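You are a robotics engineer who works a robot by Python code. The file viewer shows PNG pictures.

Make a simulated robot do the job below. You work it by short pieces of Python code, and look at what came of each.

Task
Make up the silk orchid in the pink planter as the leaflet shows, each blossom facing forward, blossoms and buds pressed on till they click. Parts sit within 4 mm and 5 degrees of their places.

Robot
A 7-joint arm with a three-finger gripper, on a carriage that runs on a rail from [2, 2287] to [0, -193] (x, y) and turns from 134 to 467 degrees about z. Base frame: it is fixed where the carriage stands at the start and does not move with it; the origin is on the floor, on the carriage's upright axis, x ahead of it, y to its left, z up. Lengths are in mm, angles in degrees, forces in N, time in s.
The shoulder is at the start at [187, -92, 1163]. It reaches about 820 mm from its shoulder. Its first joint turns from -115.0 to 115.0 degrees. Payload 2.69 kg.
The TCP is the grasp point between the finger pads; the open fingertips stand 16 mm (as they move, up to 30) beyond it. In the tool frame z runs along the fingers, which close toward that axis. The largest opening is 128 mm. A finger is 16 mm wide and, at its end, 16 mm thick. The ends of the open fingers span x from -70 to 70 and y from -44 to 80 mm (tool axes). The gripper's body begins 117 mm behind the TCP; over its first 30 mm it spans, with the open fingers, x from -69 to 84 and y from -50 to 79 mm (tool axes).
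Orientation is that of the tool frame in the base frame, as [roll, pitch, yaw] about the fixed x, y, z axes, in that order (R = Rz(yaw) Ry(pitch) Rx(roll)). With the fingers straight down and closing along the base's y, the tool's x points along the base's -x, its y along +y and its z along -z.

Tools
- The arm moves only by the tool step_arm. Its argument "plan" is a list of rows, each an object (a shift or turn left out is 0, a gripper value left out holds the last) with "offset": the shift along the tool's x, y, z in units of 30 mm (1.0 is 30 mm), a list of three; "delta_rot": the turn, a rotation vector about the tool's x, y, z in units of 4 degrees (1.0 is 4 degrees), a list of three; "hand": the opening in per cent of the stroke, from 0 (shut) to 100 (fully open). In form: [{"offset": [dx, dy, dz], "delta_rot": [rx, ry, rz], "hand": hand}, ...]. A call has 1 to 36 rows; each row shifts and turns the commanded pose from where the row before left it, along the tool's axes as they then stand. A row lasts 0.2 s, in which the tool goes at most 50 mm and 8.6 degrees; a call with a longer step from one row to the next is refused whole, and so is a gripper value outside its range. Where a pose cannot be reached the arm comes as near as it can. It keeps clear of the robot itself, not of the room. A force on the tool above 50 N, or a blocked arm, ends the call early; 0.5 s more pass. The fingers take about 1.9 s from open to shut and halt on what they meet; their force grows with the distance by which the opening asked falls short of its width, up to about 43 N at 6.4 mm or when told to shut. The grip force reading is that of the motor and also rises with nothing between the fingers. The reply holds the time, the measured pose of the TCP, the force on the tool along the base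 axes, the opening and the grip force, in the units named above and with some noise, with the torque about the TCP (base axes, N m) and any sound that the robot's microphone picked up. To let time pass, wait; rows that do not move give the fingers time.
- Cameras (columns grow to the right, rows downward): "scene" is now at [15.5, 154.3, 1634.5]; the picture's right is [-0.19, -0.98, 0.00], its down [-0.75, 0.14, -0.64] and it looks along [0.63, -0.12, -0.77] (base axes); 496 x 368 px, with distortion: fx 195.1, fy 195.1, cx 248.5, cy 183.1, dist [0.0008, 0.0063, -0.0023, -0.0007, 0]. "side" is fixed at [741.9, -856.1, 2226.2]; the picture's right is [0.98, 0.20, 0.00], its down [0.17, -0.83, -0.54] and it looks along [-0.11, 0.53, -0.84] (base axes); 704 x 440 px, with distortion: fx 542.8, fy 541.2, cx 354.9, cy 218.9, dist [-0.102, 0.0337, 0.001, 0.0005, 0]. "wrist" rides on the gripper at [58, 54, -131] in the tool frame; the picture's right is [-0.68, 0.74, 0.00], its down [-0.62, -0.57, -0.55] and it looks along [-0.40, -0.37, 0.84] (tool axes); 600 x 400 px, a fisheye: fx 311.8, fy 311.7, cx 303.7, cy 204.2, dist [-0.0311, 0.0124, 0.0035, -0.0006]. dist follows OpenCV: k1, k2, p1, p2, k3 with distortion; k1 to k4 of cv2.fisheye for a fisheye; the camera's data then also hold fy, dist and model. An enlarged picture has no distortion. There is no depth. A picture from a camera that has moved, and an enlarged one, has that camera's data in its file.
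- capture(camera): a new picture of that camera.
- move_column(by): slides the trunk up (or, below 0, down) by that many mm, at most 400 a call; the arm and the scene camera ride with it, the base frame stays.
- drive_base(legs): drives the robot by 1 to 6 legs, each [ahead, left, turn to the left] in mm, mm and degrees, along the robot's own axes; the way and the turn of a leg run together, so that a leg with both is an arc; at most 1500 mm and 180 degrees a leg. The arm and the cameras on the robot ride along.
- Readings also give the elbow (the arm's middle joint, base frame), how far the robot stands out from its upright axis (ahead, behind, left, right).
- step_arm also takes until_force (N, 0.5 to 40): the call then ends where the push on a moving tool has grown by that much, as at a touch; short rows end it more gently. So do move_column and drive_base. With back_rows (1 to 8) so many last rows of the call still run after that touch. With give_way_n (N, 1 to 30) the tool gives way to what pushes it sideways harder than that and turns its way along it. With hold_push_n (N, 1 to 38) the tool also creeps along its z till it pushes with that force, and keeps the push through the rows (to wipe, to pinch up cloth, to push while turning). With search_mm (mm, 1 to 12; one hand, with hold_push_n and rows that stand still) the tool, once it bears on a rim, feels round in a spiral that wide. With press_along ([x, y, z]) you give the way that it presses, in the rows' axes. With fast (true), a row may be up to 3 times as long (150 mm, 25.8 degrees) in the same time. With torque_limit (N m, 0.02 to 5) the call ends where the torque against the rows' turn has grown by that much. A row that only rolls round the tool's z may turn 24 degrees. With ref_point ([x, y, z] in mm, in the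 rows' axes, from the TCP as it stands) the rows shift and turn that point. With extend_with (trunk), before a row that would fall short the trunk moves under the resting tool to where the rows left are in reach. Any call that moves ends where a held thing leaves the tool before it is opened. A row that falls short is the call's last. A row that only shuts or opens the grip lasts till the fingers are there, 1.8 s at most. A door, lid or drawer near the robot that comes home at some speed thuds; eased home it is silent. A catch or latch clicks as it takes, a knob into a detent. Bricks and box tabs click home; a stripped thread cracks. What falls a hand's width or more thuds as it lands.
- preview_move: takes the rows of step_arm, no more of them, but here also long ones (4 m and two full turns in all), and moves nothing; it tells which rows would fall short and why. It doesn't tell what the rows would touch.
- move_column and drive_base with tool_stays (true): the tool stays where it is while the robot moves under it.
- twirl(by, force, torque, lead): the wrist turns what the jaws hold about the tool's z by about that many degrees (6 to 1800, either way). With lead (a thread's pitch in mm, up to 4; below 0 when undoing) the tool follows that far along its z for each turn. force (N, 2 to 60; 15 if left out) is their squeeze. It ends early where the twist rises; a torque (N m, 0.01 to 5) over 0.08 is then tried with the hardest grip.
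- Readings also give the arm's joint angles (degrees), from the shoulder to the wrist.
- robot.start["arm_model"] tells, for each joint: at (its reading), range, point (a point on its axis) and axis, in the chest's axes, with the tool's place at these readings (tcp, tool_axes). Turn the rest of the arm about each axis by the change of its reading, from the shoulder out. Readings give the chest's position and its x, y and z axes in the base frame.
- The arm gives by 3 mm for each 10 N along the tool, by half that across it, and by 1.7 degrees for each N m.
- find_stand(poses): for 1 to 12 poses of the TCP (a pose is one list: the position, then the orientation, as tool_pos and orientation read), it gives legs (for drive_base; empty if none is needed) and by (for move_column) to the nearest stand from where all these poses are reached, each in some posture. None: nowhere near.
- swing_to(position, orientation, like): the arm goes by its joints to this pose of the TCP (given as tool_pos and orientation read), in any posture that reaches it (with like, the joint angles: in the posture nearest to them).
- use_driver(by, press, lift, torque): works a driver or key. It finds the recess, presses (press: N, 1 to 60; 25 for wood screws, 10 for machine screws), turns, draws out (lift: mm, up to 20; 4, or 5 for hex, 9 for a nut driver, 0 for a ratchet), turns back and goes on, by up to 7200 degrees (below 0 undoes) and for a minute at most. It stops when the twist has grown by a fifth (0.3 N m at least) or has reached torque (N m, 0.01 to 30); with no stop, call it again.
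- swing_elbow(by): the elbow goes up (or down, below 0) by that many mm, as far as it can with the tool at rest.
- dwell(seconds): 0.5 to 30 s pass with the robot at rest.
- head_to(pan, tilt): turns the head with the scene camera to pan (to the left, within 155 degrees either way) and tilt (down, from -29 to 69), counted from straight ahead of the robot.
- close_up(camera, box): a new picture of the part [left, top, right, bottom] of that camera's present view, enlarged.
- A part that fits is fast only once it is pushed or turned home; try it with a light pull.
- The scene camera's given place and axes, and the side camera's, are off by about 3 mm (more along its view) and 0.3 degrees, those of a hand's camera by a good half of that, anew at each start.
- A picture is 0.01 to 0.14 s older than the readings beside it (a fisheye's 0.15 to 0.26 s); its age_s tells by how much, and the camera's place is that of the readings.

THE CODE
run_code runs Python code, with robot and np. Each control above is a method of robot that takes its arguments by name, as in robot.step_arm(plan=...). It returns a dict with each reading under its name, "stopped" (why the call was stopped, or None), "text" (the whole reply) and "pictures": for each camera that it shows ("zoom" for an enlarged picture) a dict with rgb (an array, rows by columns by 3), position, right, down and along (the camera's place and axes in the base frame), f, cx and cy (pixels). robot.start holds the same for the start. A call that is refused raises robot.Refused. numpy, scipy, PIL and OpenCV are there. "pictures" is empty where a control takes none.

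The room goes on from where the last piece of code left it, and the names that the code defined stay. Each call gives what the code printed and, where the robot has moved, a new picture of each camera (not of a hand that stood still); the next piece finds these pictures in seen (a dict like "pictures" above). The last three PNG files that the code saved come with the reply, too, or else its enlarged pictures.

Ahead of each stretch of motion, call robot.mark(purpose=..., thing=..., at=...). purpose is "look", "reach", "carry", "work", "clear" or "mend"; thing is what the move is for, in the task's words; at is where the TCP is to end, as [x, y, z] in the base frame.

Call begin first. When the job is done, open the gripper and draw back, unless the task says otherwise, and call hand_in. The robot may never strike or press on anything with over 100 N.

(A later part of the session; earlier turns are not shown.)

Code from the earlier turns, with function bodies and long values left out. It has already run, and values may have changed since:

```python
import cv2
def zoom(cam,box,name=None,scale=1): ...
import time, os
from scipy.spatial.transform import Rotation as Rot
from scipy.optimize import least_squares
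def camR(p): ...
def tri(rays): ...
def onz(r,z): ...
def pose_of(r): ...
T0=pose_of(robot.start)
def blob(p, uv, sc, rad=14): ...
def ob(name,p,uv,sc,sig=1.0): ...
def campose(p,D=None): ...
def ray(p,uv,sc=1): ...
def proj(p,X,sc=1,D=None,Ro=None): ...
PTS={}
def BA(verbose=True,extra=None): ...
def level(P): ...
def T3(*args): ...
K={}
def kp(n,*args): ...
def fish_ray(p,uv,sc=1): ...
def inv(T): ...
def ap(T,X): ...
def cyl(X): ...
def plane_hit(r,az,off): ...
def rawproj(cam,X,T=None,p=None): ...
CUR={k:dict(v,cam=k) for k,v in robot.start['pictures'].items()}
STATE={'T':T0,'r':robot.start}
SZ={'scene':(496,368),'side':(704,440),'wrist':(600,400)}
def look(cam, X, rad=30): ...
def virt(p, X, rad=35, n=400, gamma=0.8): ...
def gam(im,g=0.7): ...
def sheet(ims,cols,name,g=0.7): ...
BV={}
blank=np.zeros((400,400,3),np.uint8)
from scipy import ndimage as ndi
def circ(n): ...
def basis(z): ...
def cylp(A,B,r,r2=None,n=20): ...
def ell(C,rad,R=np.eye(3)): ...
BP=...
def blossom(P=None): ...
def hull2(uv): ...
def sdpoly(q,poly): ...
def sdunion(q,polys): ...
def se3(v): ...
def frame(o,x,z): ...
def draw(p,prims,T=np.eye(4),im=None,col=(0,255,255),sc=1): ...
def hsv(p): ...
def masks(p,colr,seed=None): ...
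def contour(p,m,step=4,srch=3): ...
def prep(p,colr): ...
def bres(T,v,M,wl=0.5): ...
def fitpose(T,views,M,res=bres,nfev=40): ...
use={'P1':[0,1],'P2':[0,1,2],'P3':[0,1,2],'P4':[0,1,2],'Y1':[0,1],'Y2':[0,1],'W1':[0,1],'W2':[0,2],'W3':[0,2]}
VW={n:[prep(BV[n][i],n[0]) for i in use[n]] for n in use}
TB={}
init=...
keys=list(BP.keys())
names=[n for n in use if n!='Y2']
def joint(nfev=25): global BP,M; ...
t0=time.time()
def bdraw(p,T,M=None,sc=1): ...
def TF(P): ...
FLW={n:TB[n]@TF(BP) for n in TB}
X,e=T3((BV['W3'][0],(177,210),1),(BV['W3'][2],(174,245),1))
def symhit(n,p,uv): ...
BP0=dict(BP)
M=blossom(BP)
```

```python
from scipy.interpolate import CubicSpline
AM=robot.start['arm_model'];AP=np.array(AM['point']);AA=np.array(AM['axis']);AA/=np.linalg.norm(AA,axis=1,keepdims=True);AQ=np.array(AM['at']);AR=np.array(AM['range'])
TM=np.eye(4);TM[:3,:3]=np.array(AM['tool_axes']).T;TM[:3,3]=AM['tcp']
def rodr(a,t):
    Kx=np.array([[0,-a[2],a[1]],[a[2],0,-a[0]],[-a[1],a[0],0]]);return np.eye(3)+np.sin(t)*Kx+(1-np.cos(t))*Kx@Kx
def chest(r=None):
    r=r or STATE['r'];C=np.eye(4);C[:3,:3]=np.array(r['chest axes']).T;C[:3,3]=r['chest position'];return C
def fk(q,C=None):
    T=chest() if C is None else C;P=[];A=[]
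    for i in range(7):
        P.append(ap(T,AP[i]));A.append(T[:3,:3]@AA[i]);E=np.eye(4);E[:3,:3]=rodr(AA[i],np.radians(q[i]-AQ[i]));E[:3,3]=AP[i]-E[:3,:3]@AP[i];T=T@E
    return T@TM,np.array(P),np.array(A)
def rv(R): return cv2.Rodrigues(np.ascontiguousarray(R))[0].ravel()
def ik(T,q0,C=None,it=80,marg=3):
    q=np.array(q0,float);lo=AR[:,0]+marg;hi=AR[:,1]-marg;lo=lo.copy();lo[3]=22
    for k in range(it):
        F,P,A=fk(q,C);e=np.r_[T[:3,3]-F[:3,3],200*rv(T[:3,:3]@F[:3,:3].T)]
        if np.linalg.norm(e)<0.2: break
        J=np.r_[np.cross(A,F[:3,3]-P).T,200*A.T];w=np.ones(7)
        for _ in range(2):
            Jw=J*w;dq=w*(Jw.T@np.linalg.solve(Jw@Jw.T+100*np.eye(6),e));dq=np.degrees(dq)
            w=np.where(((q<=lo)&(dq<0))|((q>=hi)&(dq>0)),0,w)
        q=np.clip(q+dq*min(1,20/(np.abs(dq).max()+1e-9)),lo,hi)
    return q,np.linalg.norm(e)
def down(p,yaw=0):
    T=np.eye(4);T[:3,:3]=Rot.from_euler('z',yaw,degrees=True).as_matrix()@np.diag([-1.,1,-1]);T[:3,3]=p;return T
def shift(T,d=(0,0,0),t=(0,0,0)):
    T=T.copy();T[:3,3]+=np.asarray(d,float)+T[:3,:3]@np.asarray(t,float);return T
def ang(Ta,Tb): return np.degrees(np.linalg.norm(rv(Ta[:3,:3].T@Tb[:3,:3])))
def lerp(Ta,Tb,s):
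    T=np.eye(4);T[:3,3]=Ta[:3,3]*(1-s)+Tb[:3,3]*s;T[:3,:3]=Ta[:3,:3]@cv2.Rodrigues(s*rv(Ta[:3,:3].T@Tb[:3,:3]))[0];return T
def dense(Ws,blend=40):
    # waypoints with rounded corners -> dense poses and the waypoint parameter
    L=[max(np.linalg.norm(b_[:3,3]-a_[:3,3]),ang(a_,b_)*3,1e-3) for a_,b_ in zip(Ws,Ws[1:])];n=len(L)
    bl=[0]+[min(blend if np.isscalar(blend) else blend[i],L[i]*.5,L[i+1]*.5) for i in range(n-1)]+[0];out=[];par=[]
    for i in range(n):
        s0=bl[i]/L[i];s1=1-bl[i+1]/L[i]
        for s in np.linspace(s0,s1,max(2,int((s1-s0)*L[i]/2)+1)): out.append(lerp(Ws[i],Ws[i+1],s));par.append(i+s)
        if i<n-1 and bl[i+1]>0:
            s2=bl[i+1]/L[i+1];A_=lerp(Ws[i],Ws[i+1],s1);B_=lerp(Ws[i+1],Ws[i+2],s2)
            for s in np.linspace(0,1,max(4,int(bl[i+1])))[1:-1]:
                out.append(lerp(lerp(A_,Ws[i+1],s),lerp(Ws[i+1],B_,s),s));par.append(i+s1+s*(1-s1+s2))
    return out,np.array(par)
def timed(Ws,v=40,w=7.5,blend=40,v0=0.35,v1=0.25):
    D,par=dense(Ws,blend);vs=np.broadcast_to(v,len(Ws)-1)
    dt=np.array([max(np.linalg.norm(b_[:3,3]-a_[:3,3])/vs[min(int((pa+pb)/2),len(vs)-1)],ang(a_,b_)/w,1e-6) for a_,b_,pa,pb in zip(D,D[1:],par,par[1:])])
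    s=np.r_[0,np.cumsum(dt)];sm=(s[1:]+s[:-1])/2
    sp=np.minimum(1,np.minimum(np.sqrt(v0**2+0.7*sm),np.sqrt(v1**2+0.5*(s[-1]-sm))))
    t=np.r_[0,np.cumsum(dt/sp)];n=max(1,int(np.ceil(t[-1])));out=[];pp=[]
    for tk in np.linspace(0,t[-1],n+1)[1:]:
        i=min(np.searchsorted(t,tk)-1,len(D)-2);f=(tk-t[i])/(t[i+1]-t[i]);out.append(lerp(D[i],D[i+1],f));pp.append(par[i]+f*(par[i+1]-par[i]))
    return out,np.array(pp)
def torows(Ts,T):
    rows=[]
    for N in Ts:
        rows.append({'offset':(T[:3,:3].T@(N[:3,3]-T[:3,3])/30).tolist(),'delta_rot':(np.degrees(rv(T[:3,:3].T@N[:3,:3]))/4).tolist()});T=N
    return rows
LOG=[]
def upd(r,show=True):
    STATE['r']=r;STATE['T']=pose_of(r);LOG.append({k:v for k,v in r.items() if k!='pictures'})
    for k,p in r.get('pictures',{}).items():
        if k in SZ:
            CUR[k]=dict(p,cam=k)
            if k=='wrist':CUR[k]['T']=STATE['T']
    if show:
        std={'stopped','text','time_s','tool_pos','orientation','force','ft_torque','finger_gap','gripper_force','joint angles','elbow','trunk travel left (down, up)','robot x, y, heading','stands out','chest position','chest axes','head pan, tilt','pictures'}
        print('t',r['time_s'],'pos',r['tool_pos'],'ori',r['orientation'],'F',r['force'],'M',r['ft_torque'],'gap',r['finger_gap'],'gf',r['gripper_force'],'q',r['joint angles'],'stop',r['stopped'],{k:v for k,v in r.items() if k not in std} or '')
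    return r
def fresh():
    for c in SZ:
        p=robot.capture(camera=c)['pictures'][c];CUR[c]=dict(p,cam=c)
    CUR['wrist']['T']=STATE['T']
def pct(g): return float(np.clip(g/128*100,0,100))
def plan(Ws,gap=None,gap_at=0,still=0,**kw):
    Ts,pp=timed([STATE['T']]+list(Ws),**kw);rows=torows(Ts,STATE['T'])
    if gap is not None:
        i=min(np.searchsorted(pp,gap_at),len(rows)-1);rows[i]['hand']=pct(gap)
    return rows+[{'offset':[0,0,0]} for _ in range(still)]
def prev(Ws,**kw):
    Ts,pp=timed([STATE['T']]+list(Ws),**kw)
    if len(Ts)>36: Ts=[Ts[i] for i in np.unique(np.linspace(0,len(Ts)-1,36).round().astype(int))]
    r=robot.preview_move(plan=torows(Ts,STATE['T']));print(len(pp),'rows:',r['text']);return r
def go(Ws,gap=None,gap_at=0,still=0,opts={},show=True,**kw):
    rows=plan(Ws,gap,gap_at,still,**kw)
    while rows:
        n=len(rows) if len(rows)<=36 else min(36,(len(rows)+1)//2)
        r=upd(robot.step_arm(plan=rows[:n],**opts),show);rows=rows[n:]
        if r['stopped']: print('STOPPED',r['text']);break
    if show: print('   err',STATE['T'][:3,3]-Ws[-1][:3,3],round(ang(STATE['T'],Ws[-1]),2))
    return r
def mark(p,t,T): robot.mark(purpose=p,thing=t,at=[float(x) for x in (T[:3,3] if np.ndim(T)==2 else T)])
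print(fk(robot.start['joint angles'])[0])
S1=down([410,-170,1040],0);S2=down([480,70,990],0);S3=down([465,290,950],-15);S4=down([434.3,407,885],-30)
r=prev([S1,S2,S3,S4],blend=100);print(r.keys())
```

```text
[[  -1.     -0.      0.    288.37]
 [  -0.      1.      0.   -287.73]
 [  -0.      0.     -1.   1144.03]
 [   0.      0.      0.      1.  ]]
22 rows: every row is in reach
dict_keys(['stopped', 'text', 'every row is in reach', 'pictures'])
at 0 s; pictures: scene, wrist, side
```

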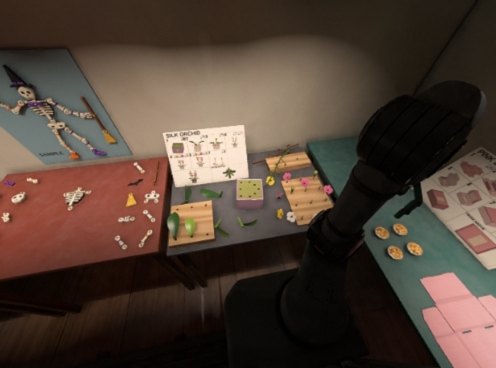

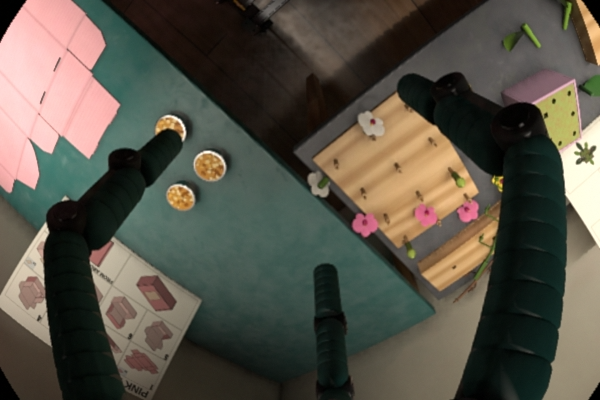

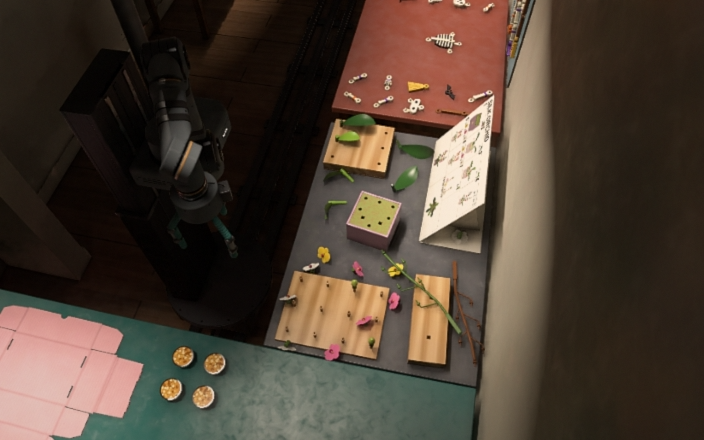

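```python
mark('reach','big leaf',[434.3,407,843])
go([S1]);fresh()
V1={}
for n in ['P1','P2','P3','P4','Y1','Y2','W1','W2','W3']:
    p=look('wrist',K[n],45); V1[n]=virt(p,K[n]-[0,0,5],38,400) if p else None
sheet([V1[n]['rgb'] if V1[n] else blank for n in V1],5,'a.png')
```

```text
t 1.9 pos [409.2, -170.2, 1037.8] ori [179.9, -0.1, 180.0] F [0.5, -0.9, -0.1] M [0.0, 0.0, -0.01] gap 127.8 gf 0.0 q [10.3, 25.5, 4.5, 133.0, -13.2, 49.6, -48.6] stop None {"joints allow a turn about the tool's z of": [230.0, -140.0]}
   err [-0.8 -0.2 -2.2] 0.14
at 2 s; pictures: scene, wrist, side, a.png
```

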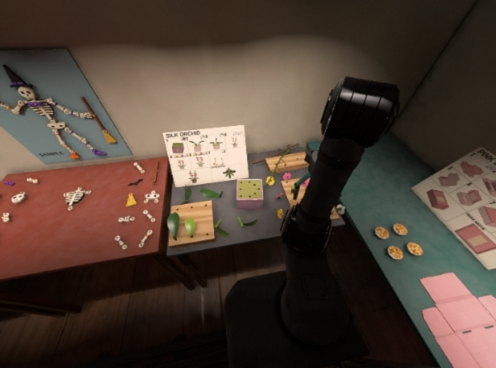

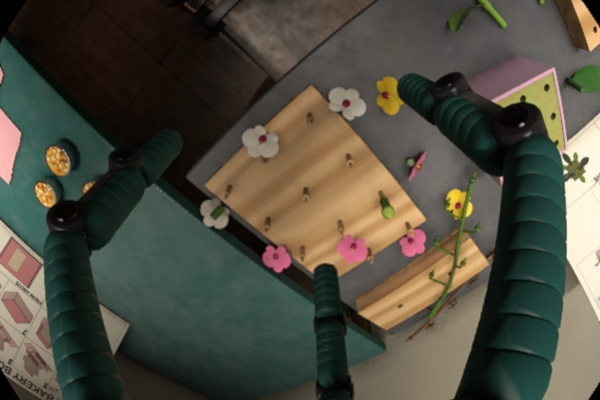

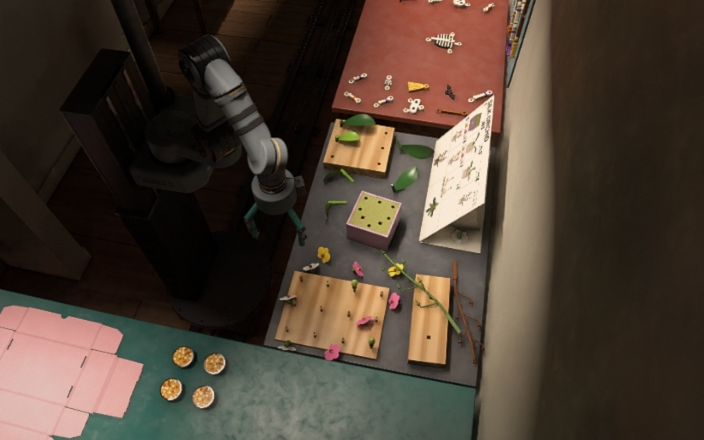

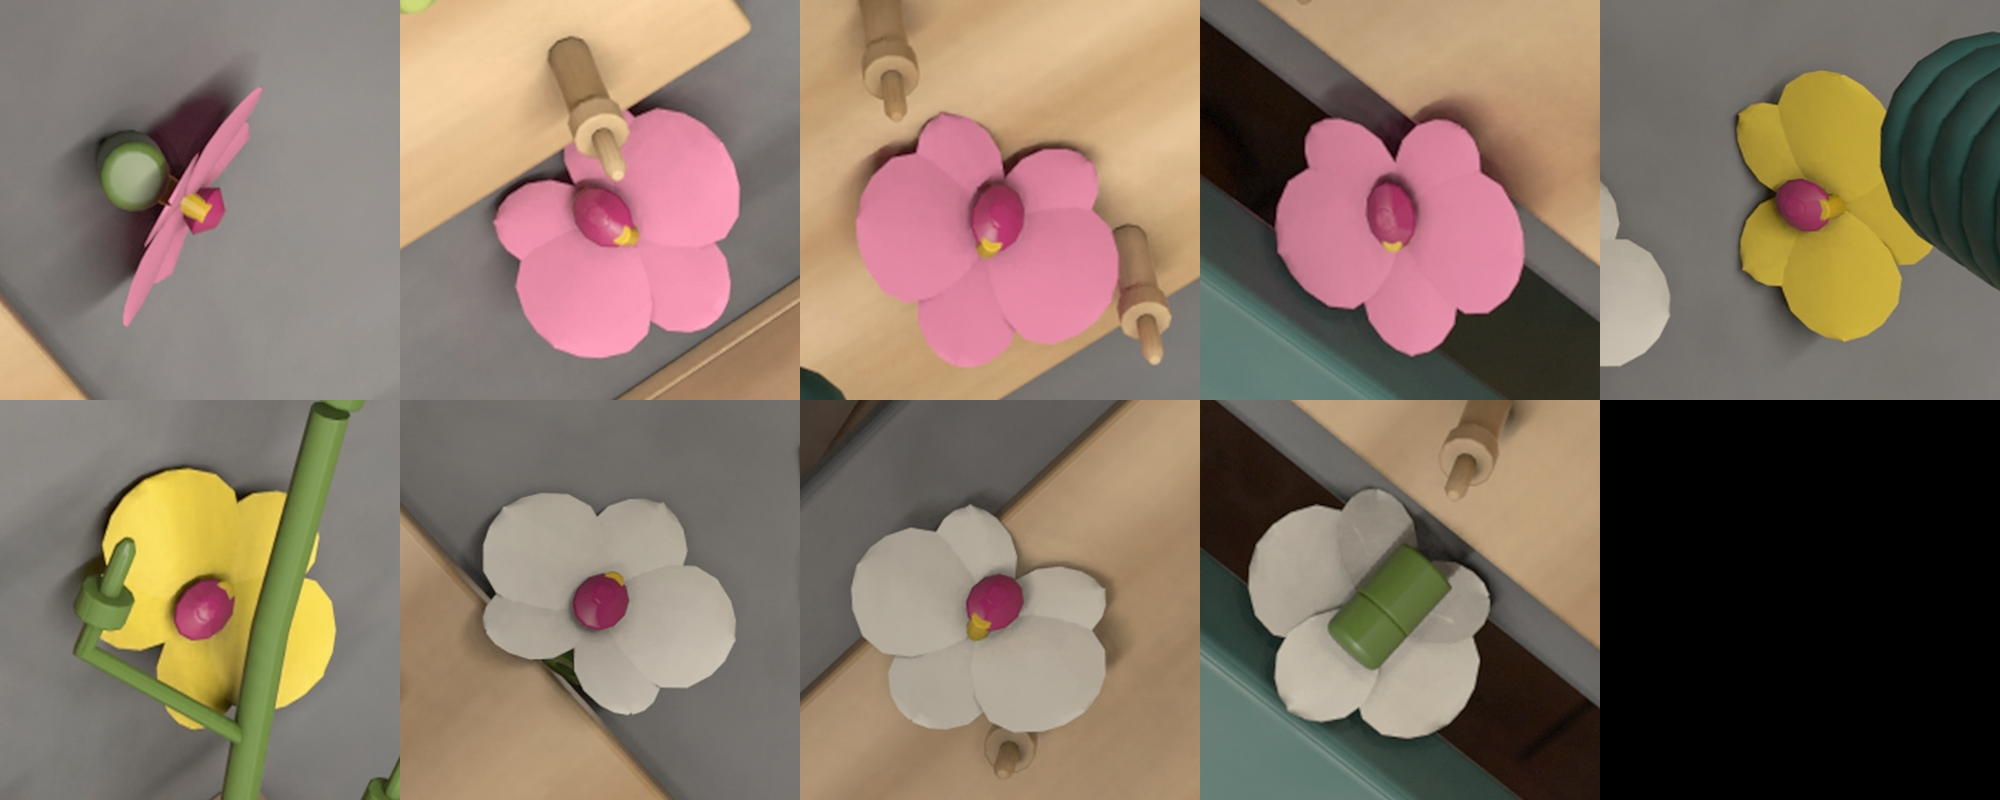

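```python
pg=look('wrist',[790,-170,810],190); G1=virt(pg,[790,-170,810],185,1000)
GS1=[virt(look('wrist',X,75),X,70,600) for X in ([700,-95,812],[790,-175,812],[885,-245,812])]
NS1=[virt(look('wrist',X,85),X,80,600) for X in ([940,-200,775],[955,-310,785])]
BR1=virt(look('wrist',[560,-275,780],190),[560,-275,780],200,1000)
BUD1=[virt(look('wrist',X,45),X,40,400) for X in ([597,-187,805],[677,-356,805])]
sheet([p['rgb'] for p in GS1+NS1],3,'a.png');sheet([p['rgb'] for p in BUD1],2,'b.png');sheet([BR1['rgb']],1,'c.png')
```

```text
at 2 s; pictures: a.png, b.png, c.png
```

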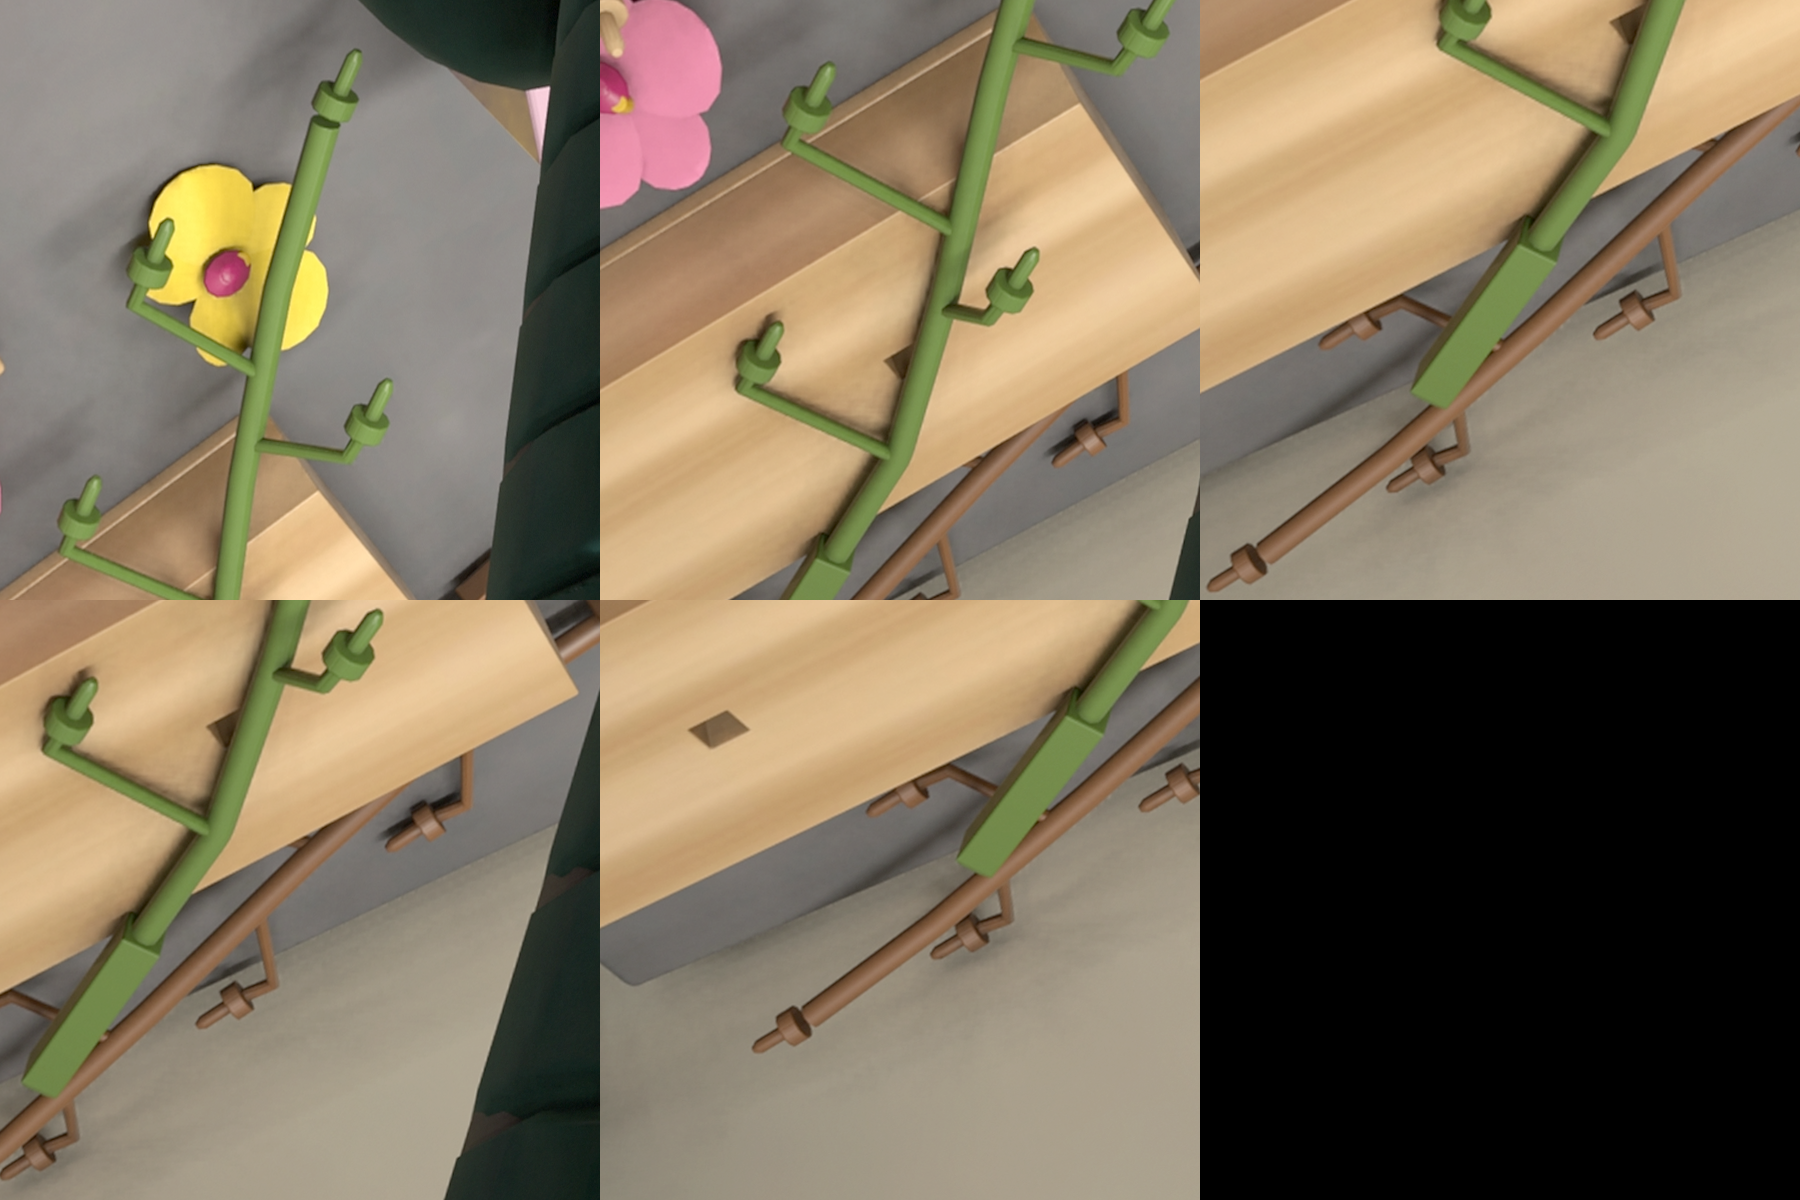

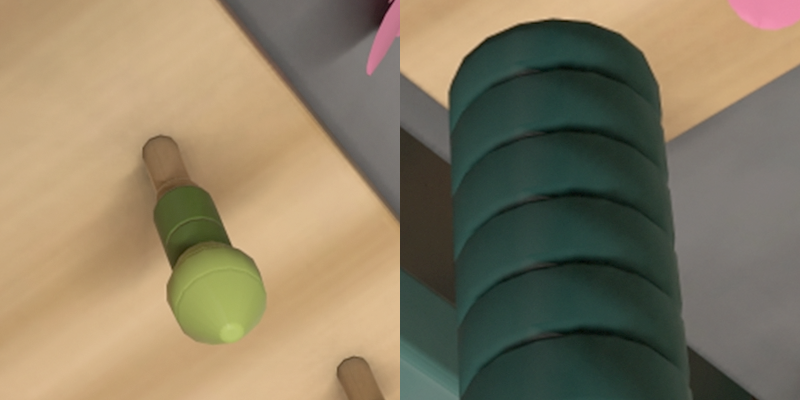

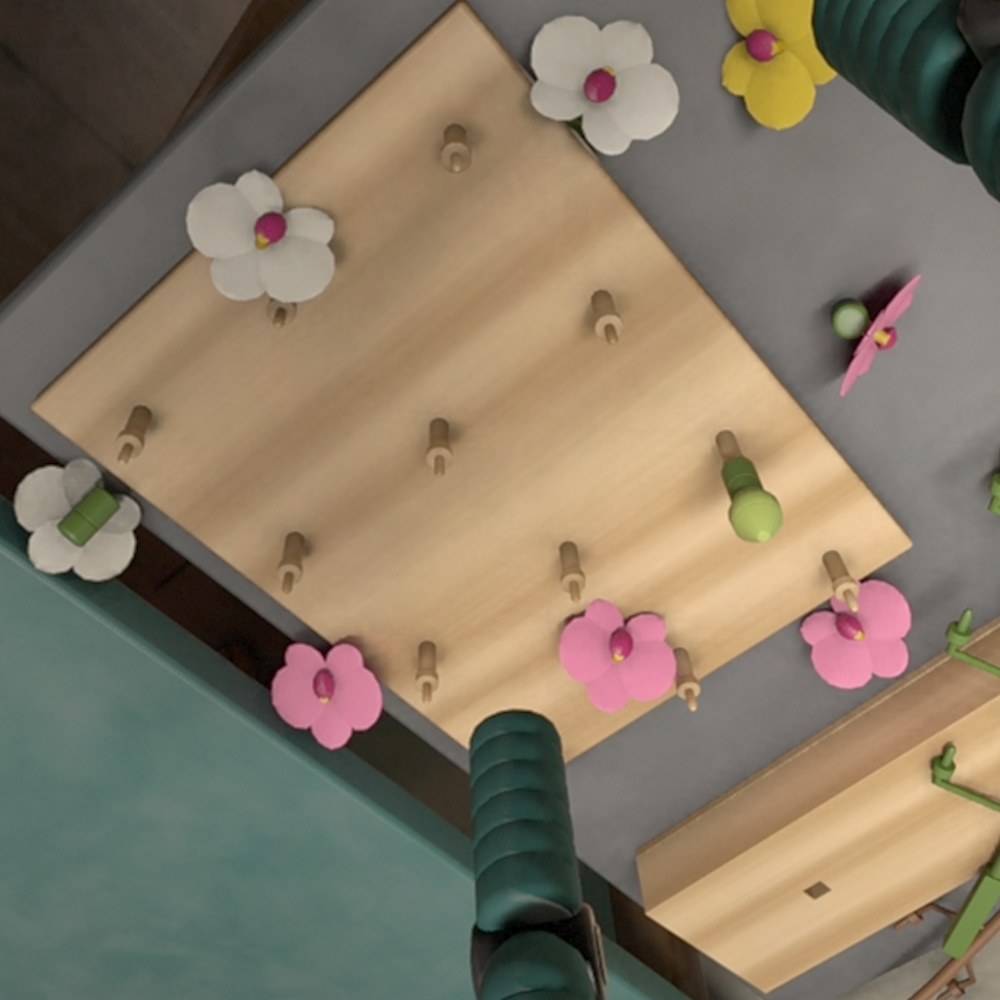

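```python
ob('brc1',BR1,(32,406),1,1.2);ob('brc3',BR1,(912,544),1,1.2);ob('src1',BR1,(766,992),1,1.2);ob('src2',BR1,(645,912),1,1.2)
ob('sr1',NS1[1],(119,129),1,1.2)
HOLES=['FL','FM','FR','L','R','SL','SR','B','lr1','lr2','lr3','lr4','sr1']
def autoholes(cam='wrist',names=HOLES,add=True,name='h.png'):
    ims=[];got=[]
    for k in names:
        p=look(cam,PTS[k],22)
        if p is None: continue
        q=virt(p,PTS[k],14,112);g=cv2.GaussianBlur(q['rgb'].astype(np.float32),(0,0),.7).sum(2)
        ring=np.r_[g[6,20:92],g[-7,20:92],g[20:92,6],g[20:92,-7]];bg=np.median(ring);fg=np.percentile(g[40:72,40:72],35)
        if bg<200 or fg>0.72*bg: continue
        l,c=ndi.label(g<(bg*.55+fg*.45));cid=np.bincount(l[46:66,46:66].ravel());cid[0]=0
        if cid.max()==0: continue
        m=ndi.binary_fill_holes(l==cid.argmax())
        R,o=campose(q);cs=abs(R[2,2]);Aexp=(np.pi*4.75**2 if k[0] not in 'Ss' else 100)*16*cs
        if m[0].any() or m[-1].any() or m[:,0].any() or m[:,-1].any() or not(.8<m.sum()/Aexp<1.25): continue
        cq=contour(q,m,1,2);h=hull2(cq);mo=cv2.moments(h.astype(np.float32));uv=np.array([mo['m10'],mo['m01']])/mo['m00']
        e=onz(ray(q,uv),PTS[k][2])-PTS[k];got.append((k,e[:2].round(2).tolist(),round(np.sqrt(mo['m00']/16/cs/(np.pi/4 if k[0] not in 'Ss' else 1)),2)))
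        d=np.linalg.norm(PTS[k]-o)
        if add: ob(k,q,uv,1,max(0.5,q['f']*0.0007))
        im=q['rgb'].copy();cv2.polylines(im,[h.round().astype(np.int32)],True,(255,0,0));ims.append(im)
    print(got)
    if ims and name: sheet(ims,8,name)
go([S2],v0=.6,v1=.5);fresh()
autoholes()
LF1=virt(look('wrist',[843,224,896],230),[843,224,896],240,1200);sheet([LF1['rgb']],1,'a.png',1)
```

```text
t 4.2 pos [479.6, 70.3, 991.7] ori [179.9, 0.0, 180.0] F [0.0, -0.9, 0.3] M [0.01, 0.01, 0.01] gap 127.8 gf 0.1 q [-21.6, 18.9, 17.0, 130.0, -9.9, 38.4, -7.1] stop None {"joints allow a turn about the tool's z of": [190.0, -180.0]}
   err [-0.4  0.3  1.7] 0.1
[('SL', [0.83, -2.92], np.float64(10.6)), ('SR', [0.71, -2.87], np.float64(10.59)), ('sr1', [-0.07, -2.12], np.float64(10.4))]
at 4 s; pictures: scene, wrist, side, h.png, a.png
```

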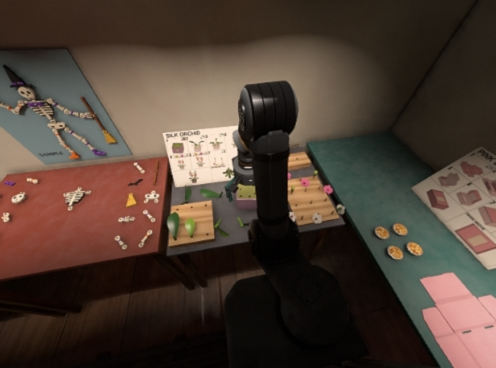

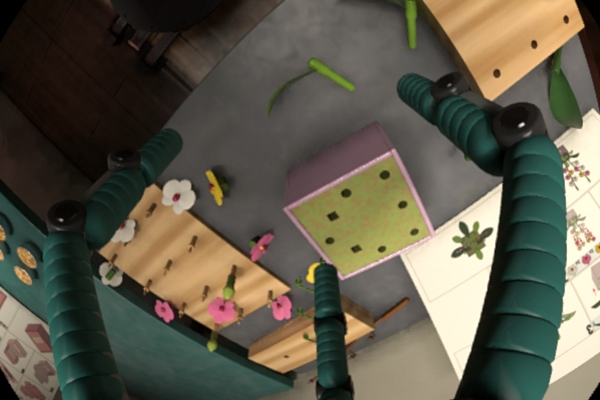

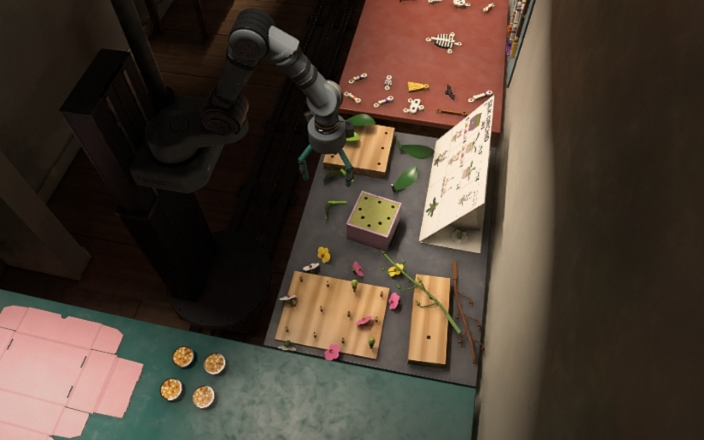

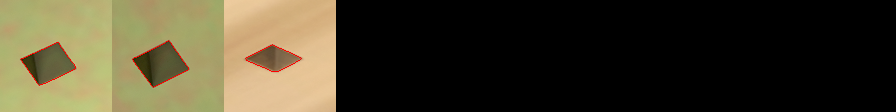

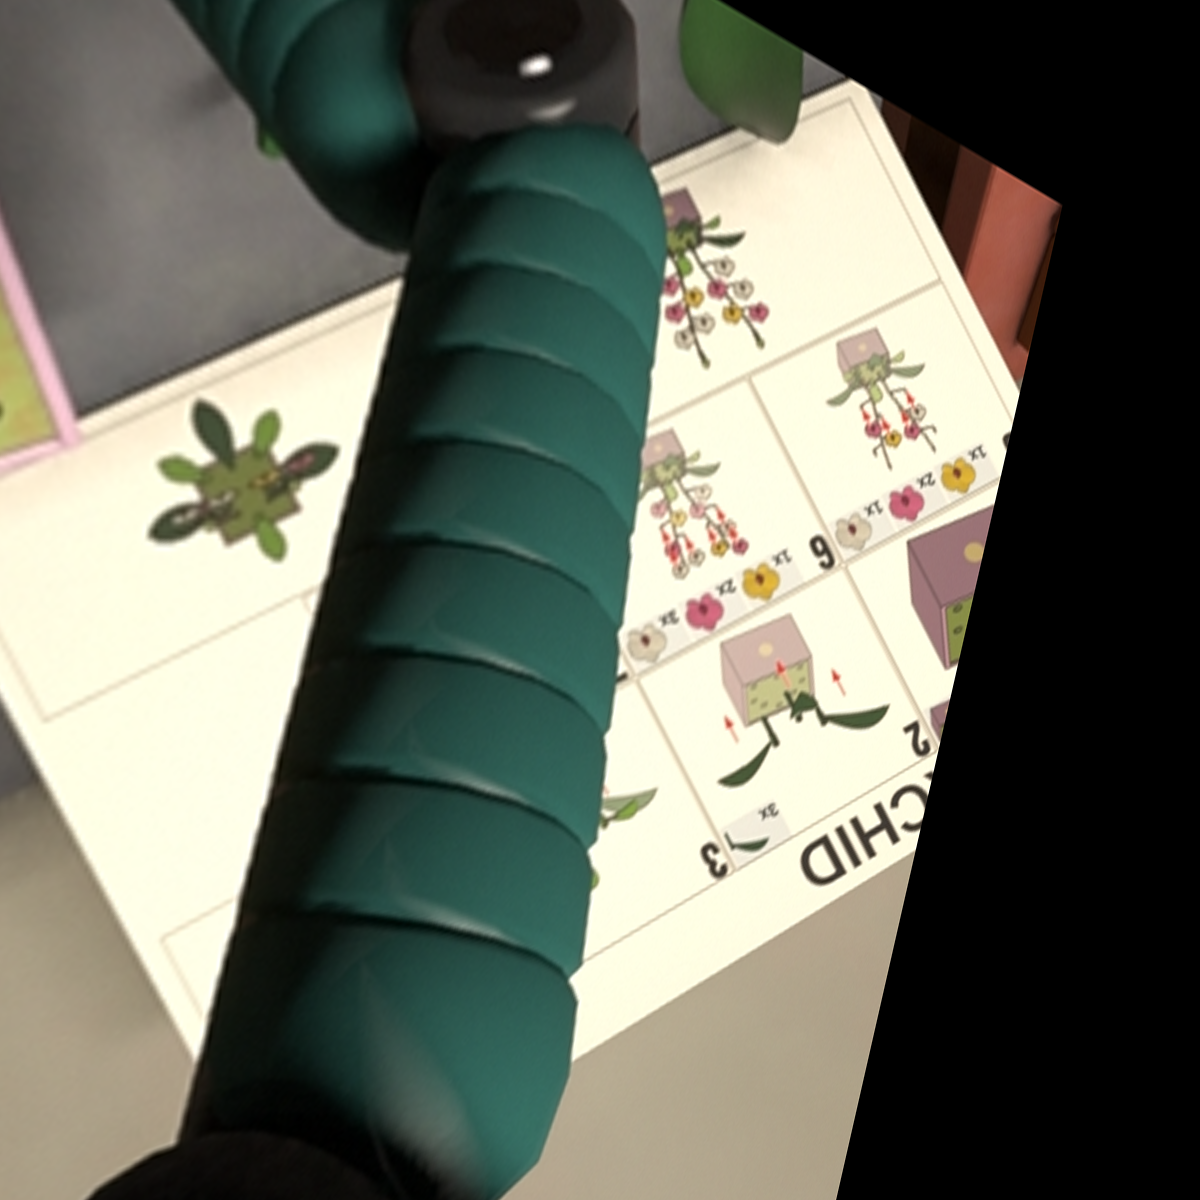

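```python
def Tcam(p):
    T=np.eye(4);T[:3,:3]=camR(p);T[:3,3]=p['position'];return T
TCW=inv(T0)@Tcam(robot.start['pictures']['wrist']);print(TCW)
for i in range(6):
    p=robot.capture(camera='wrist')['pictures']['wrist'];T=Tcam(p)@inv(TCW);print(T[:3,3],np.degrees(rv(T[:3,:3]@down([0,0,0])[:3,:3].T)).round(3),p['position'])
print(V1['P1']['position'],ap(V1['P1']['T'],TCW[:3,3]))
def autoholes(cam='wrist',names=HOLES,add=True,name='h.png'):
    ims=[];got=[]
    for k in names:
        p=look(cam,PTS[k],22)
        if p is None: continue
        q=virt(p,PTS[k],14,112);g=cv2.GaussianBlur(q['rgb'].astype(np.float32),(0,0),.7).sum(2)
        ring=np.r_[g[6,20:92],g[-7,20:92],g[20:92,6],g[20:92,-7]];bg=np.median(ring);fg=np.percentile(g[40:72,40:72],35)
        if bg<200 or fg>0.72*bg: continue
        l,c=ndi.label(g<(bg*.55+fg*.45));cid=np.bincount(l[46:66,46:66].ravel());cid[0]=0
        if cid.max()==0: continue
        m=ndi.binary_fill_holes(l==cid.argmax())
        R,o=campose(q);cs=abs(R[2,2]);Aexp=(np.pi*5.4**2 if k[0] not in 'Ss' else 112)*16*cs
        if m[0].any() or m[-1].any() or m[:,0].any() or m[:,-1].any() or not(.85<m.sum()/Aexp<1.2): continue
        cq=contour(q,m,1,2);h=hull2(cq);mo=cv2.moments(h.astype(np.float32));uv=np.array([mo['m10'],mo['m01']])/mo['m00']
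        e=onz(ray(q,uv),PTS[k][2])-PTS[k];got.append((k,e[:2].round(2).tolist(),round(float(np.sqrt(mo['m00']/16/cs/(np.pi/4 if k[0] not in 'Ss' else 1))),2)))
        if add: ob(k,q,uv,1,max(0.5,q['f']*0.0007))
        im=q['rgb'].copy();cv2.polylines(im,[h.round().astype(np.int32)],True,(255,0,0));ims.append(im)
    print(got)
    if ims and name: sheet(ims,8,name)
autoholes(names=[k for k in HOLES if k[0] not in 'Ss'])
def leafrect(p,u0,u1,v0,v1,s=8):
    o=K['leaflet_bl'];ex=K['leaflet_br']-o;ex/=np.linalg.norm(ex);ey=K['leaflet_tl']-o;ey-=ex*(ey@ex);ey/=np.linalg.norm(ey)
    U,V=np.meshgrid(np.arange(u0,u1,1/s),np.arange(v1,v0,-1/s));uv=proj(p,o+U[...,None]*ex+V[...,None]*ey).astype(np.float32)
    return cv2.remap(p['rgb'],uv[...,0],uv[...,1],cv2.INTER_CUBIC)
FA=leafrect(look('wrist',[790,115,810],60),260,370,0,95,9);sheet([FA],1,'a.png',1)
for n in ['P1','Y1','W1','W2','P2','P3']: V1[n+'b']=virt(look('wrist',K[n],45),K[n]-[0,0,5],38,400)
LV={'c':[virt(look('wrist',[480,75,778],75),[480,75,778],70,600)],'b':[virt(look('wrist',[470,200,778],75),[470,200,778],70,600)]}
NS2=[virt(look('wrist',X,85),X,80,600) for X in ([890,-90,775],)]
sheet([LV['c'][0]['rgb'],LV['b'][0]['rgb'],NS2[0]['rgb']],3,'b.png')
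```

```text
[[  -0.68   -0.62   -0.41   59.6 ]
 [   0.74   -0.56   -0.37   55.13]
 [   0.     -0.55    0.84 -131.6 ]
 [   0.      0.      0.      1.  ]]
[480.54  68.42 991.04] [ 0.02  0.03 -0.09] [ 421.1  123.6 1122.7]
[480.54  68.42 991.04] [ 0.02  0.03 -0.09] [ 421.1  123.6 1122.7]
[480.54  68.42 991.04] [ 0.02  0.03 -0.09] [ 421.1  123.6 1122.7]
[480.54  68.42 991.04] [ 0.02  0.03 -0.09] [ 421.1  123.6 1122.7]
[480.54  68.42 991.04] [ 0.02  0.03 -0.09] [ 421.1  123.6 1122.7]
[480.54  68.42 991.04] [ 0.02  0.03 -0.09] [ 421.1  123.6 1122.7]
[ 348.8 -115.1 1170.1] [ 349.83 -115.3  1169.6 ]
[('FL', [1.18, -2.76], 10.73), ('FM', [1.03, -2.73], 10.74), ('FR', [0.88, -2.71], 10.76), ('L', [1.01, -2.89], 10.69), ('R', [0.75, -2.82], 10.74), ('B', [0.72, -2.93], 10.7), ('lr1', [1.75, -0.73], 11.37), ('lr2', [1.61, -1.28], 11.38), ('lr3', [1.41, -1.69], 11.39)]
at 4 s; pictures: h.png, a.png, b.png
```

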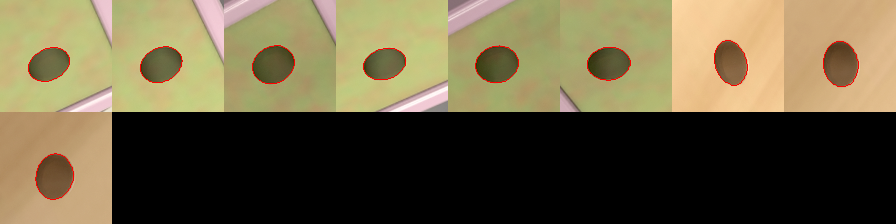

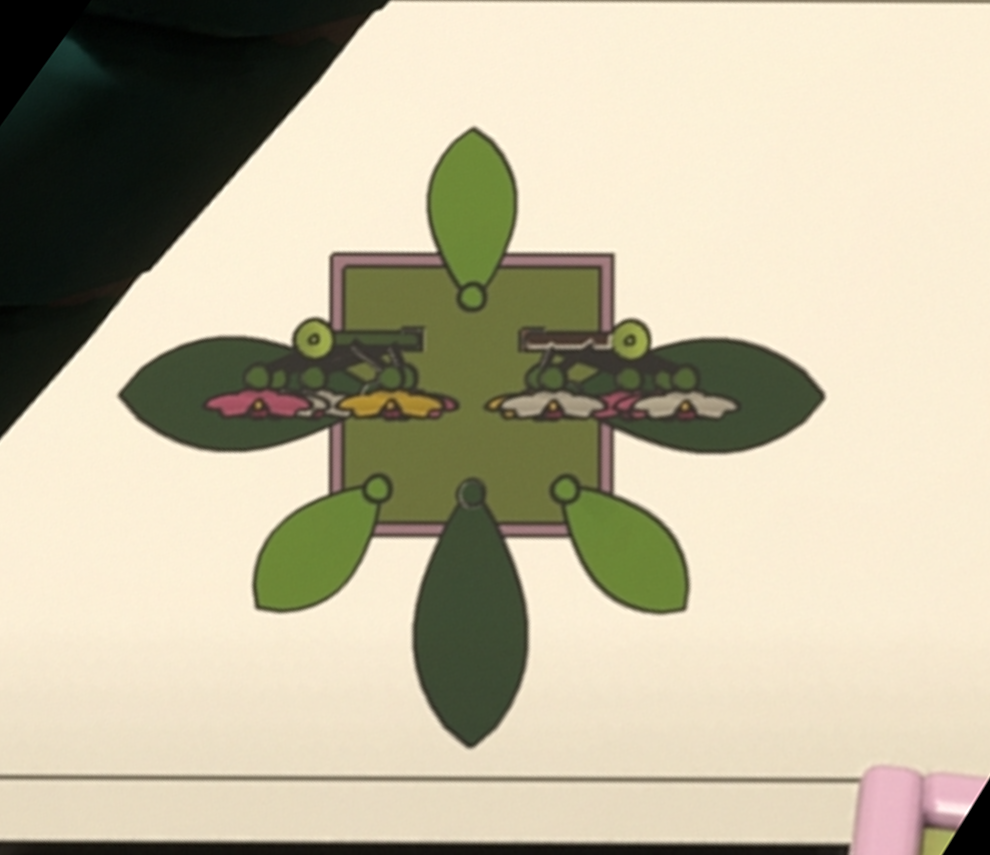

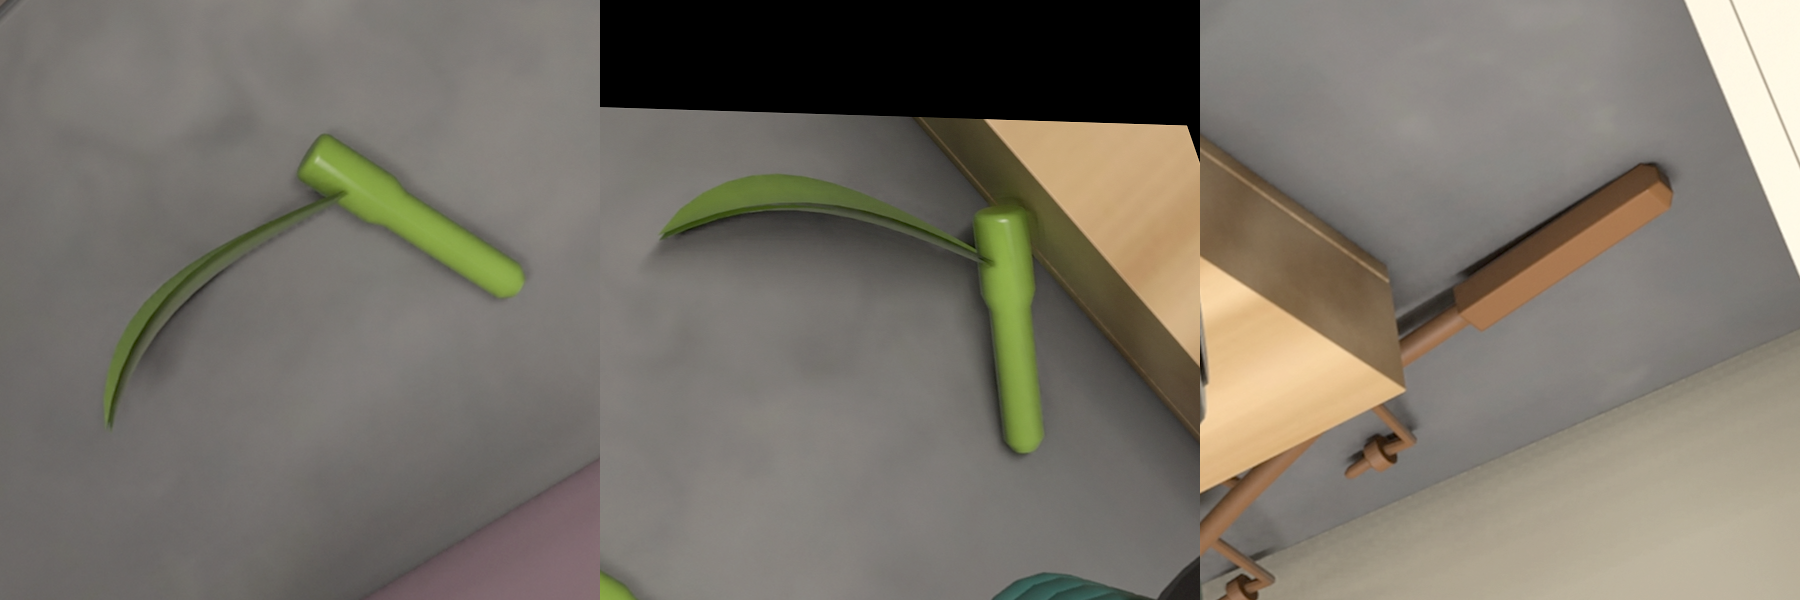

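```python
go([S3],gap=60,v0=.6,v1=.5);fresh()
autoholes()
LV['B']=[virt(look('wrist',[680,240,785],95),[680,240,785],90,700)];LV['C']=[virt(look('wrist',[700,380,785],95),[700,380,785],90,700)]
LV['b'].append(virt(look('wrist',[470,200,778],75),[470,200,778],70,600))
sheet([LV['B'][0]['rgb'],LV['C'][0]['rgb'],LV['b'][1]['rgb']],3,'b.png')
print(CUR['wrist']['position'],Tcam(CUR['wrist'])[:3,3]-ap(STATE['T'],[58,54,-131]))
```

```text
t 6.0 pos [463.5, 292.6, 948.0] ori [-179.6, 0.1, 165.1] F [-0.8, -0.5, 0.2] M [0.0, 0.0, 0.01] gap 59.5 gf 0.0 q [-45.5, 13.7, 33.5, 113.1, -10.6, 39.1, 37.1] stop None {"joints allow a turn about the tool's z of": [150.0, -220.0]}
   err [-1.5  2.6 -2. ] 0.42
[('FR', [-3.58, 4.18], 10.79), ('R', [-3.68, 4.71], 10.77), ('SR', [-3.91, 5.16], 10.62), ('B', [-4.27, 5.56], 10.74), ('lr1', [-2.29, 2.96], 11.41), ('lr2', [-2.54, 2.98], 11.43), ('lr4', [-2.29, 3.18], 11.49)]
[ 419.5  359.5 1078.8] [-1.85 -1.14  0.28]
at 6 s; pictures: scene, wrist, side, h.png
```

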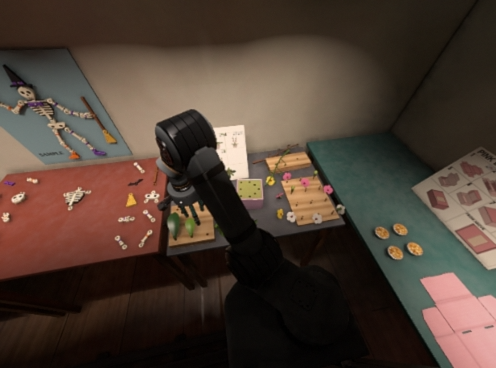

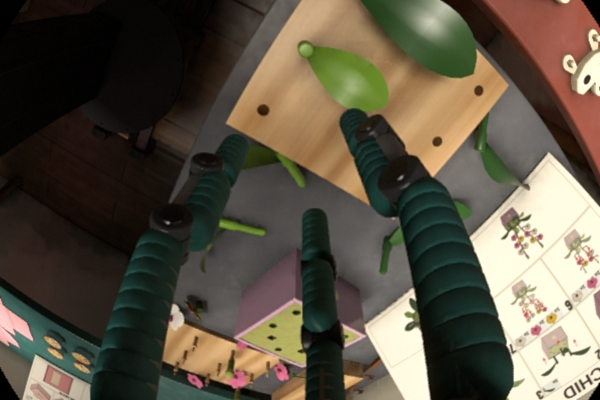

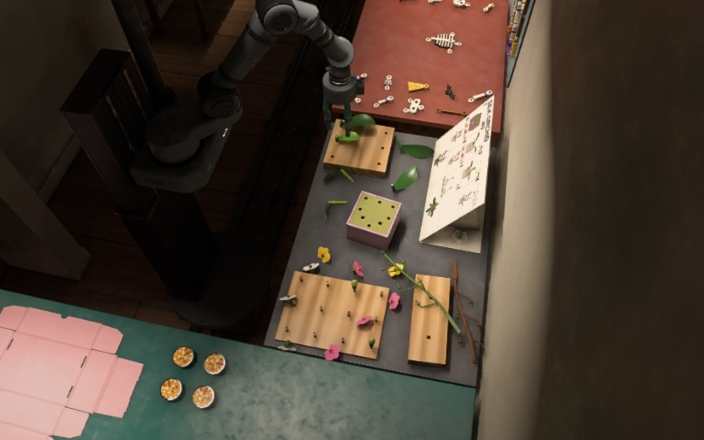

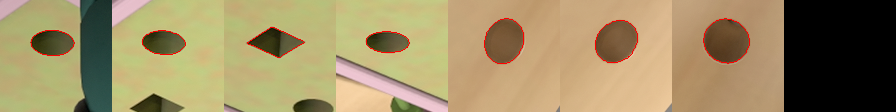

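```python
fresh();print(CUR['wrist']['position'],CUR['wrist']['age_s']);autoholes(add=False,name=None)
r=upd(robot.dwell(seconds=0.5));fresh();print(CUR['wrist']['position'],CUR['wrist']['age_s'],Tcam(CUR['wrist'])[:3,3]-ap(STATE['T'],[58,54,-131]));autoholes(add=False,name=None)
print(r['text'])
```

```text
[ 419.5  359.5 1078.8] 0.231
[('FR', [-3.58, 4.18], 10.79), ('R', [-3.69, 4.71], 10.77), ('SR', [-3.91, 5.16], 10.62), ('B', [-4.27, 5.56], 10.74), ('lr1', [-2.29, 2.96], 11.42), ('lr2', [-2.54, 2.98], 11.43), ('lr4', [-2.29, 3.18], 11.49)]
t 6.5 pos [463.8, 291.5, 948.4] ori [-179.9, 0.0, 165.1] F [-0.2, 0.5, 0.3] M [0.0, 0.04, 0.01] gap 59.5 gf 0.0 q [-45.3, 13.7, 33.4, 113.2, -10.4, 39.0, 36.7] stop None {'mean force': [-0.1, -0.09, -0.2]}
[ 422.3  357.5 1080.5] 0.241 [ 0.61 -1.32  1.19]
[('FR', [1.59, -3.86], 10.65), ('R', [1.55, -4.28], 10.63), ('SR', [1.62, -4.49], 10.48), ('B', [1.75, -4.68], 10.6), ('lr1', [1.33, -1.74], 11.38), ('lr2', [1.36, -1.97], 11.35), ('lr4', [0.86, -2.29], 11.47)]
time_s: 6.5
tool_pos: [463.8, 291.5, 948.4]
orientation: [-179.9, 0.0, 165.1]
force: [-0.2, 0.5, 0.3]
mean force: [-0.1, -0.09, -0.2]
ft_torque: [0.0, 0.04, 0.01]
finger_gap: 59.5
gripper_force: 0.0
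joint angles: [-45.3, 13.7, 33.4, 113.2, -10.4, 39.0, 36.7]
elbow: [328.5, 209.3, 1403.1]
trunk travel left (down, up): [-800.0, 190.0]
robot x, y, heading: [-1.0, -6.9, 0.1]
stands out: [537.0, 219.0, 2497.0, 403.0]
chest position: [1.0, -0.1, 1182.8]
chest axes: [[1.0, 0.0, 0.0001], [0.0, 1.0, 0.0], [-0.0001, 0.0, 1.0]]
head pan, tilt: [-10.8, 50.1]
at 6 s; pictures: scene, wrist, side, 169_zoom.png, 170_zoom.png, 171_zoom.png
```

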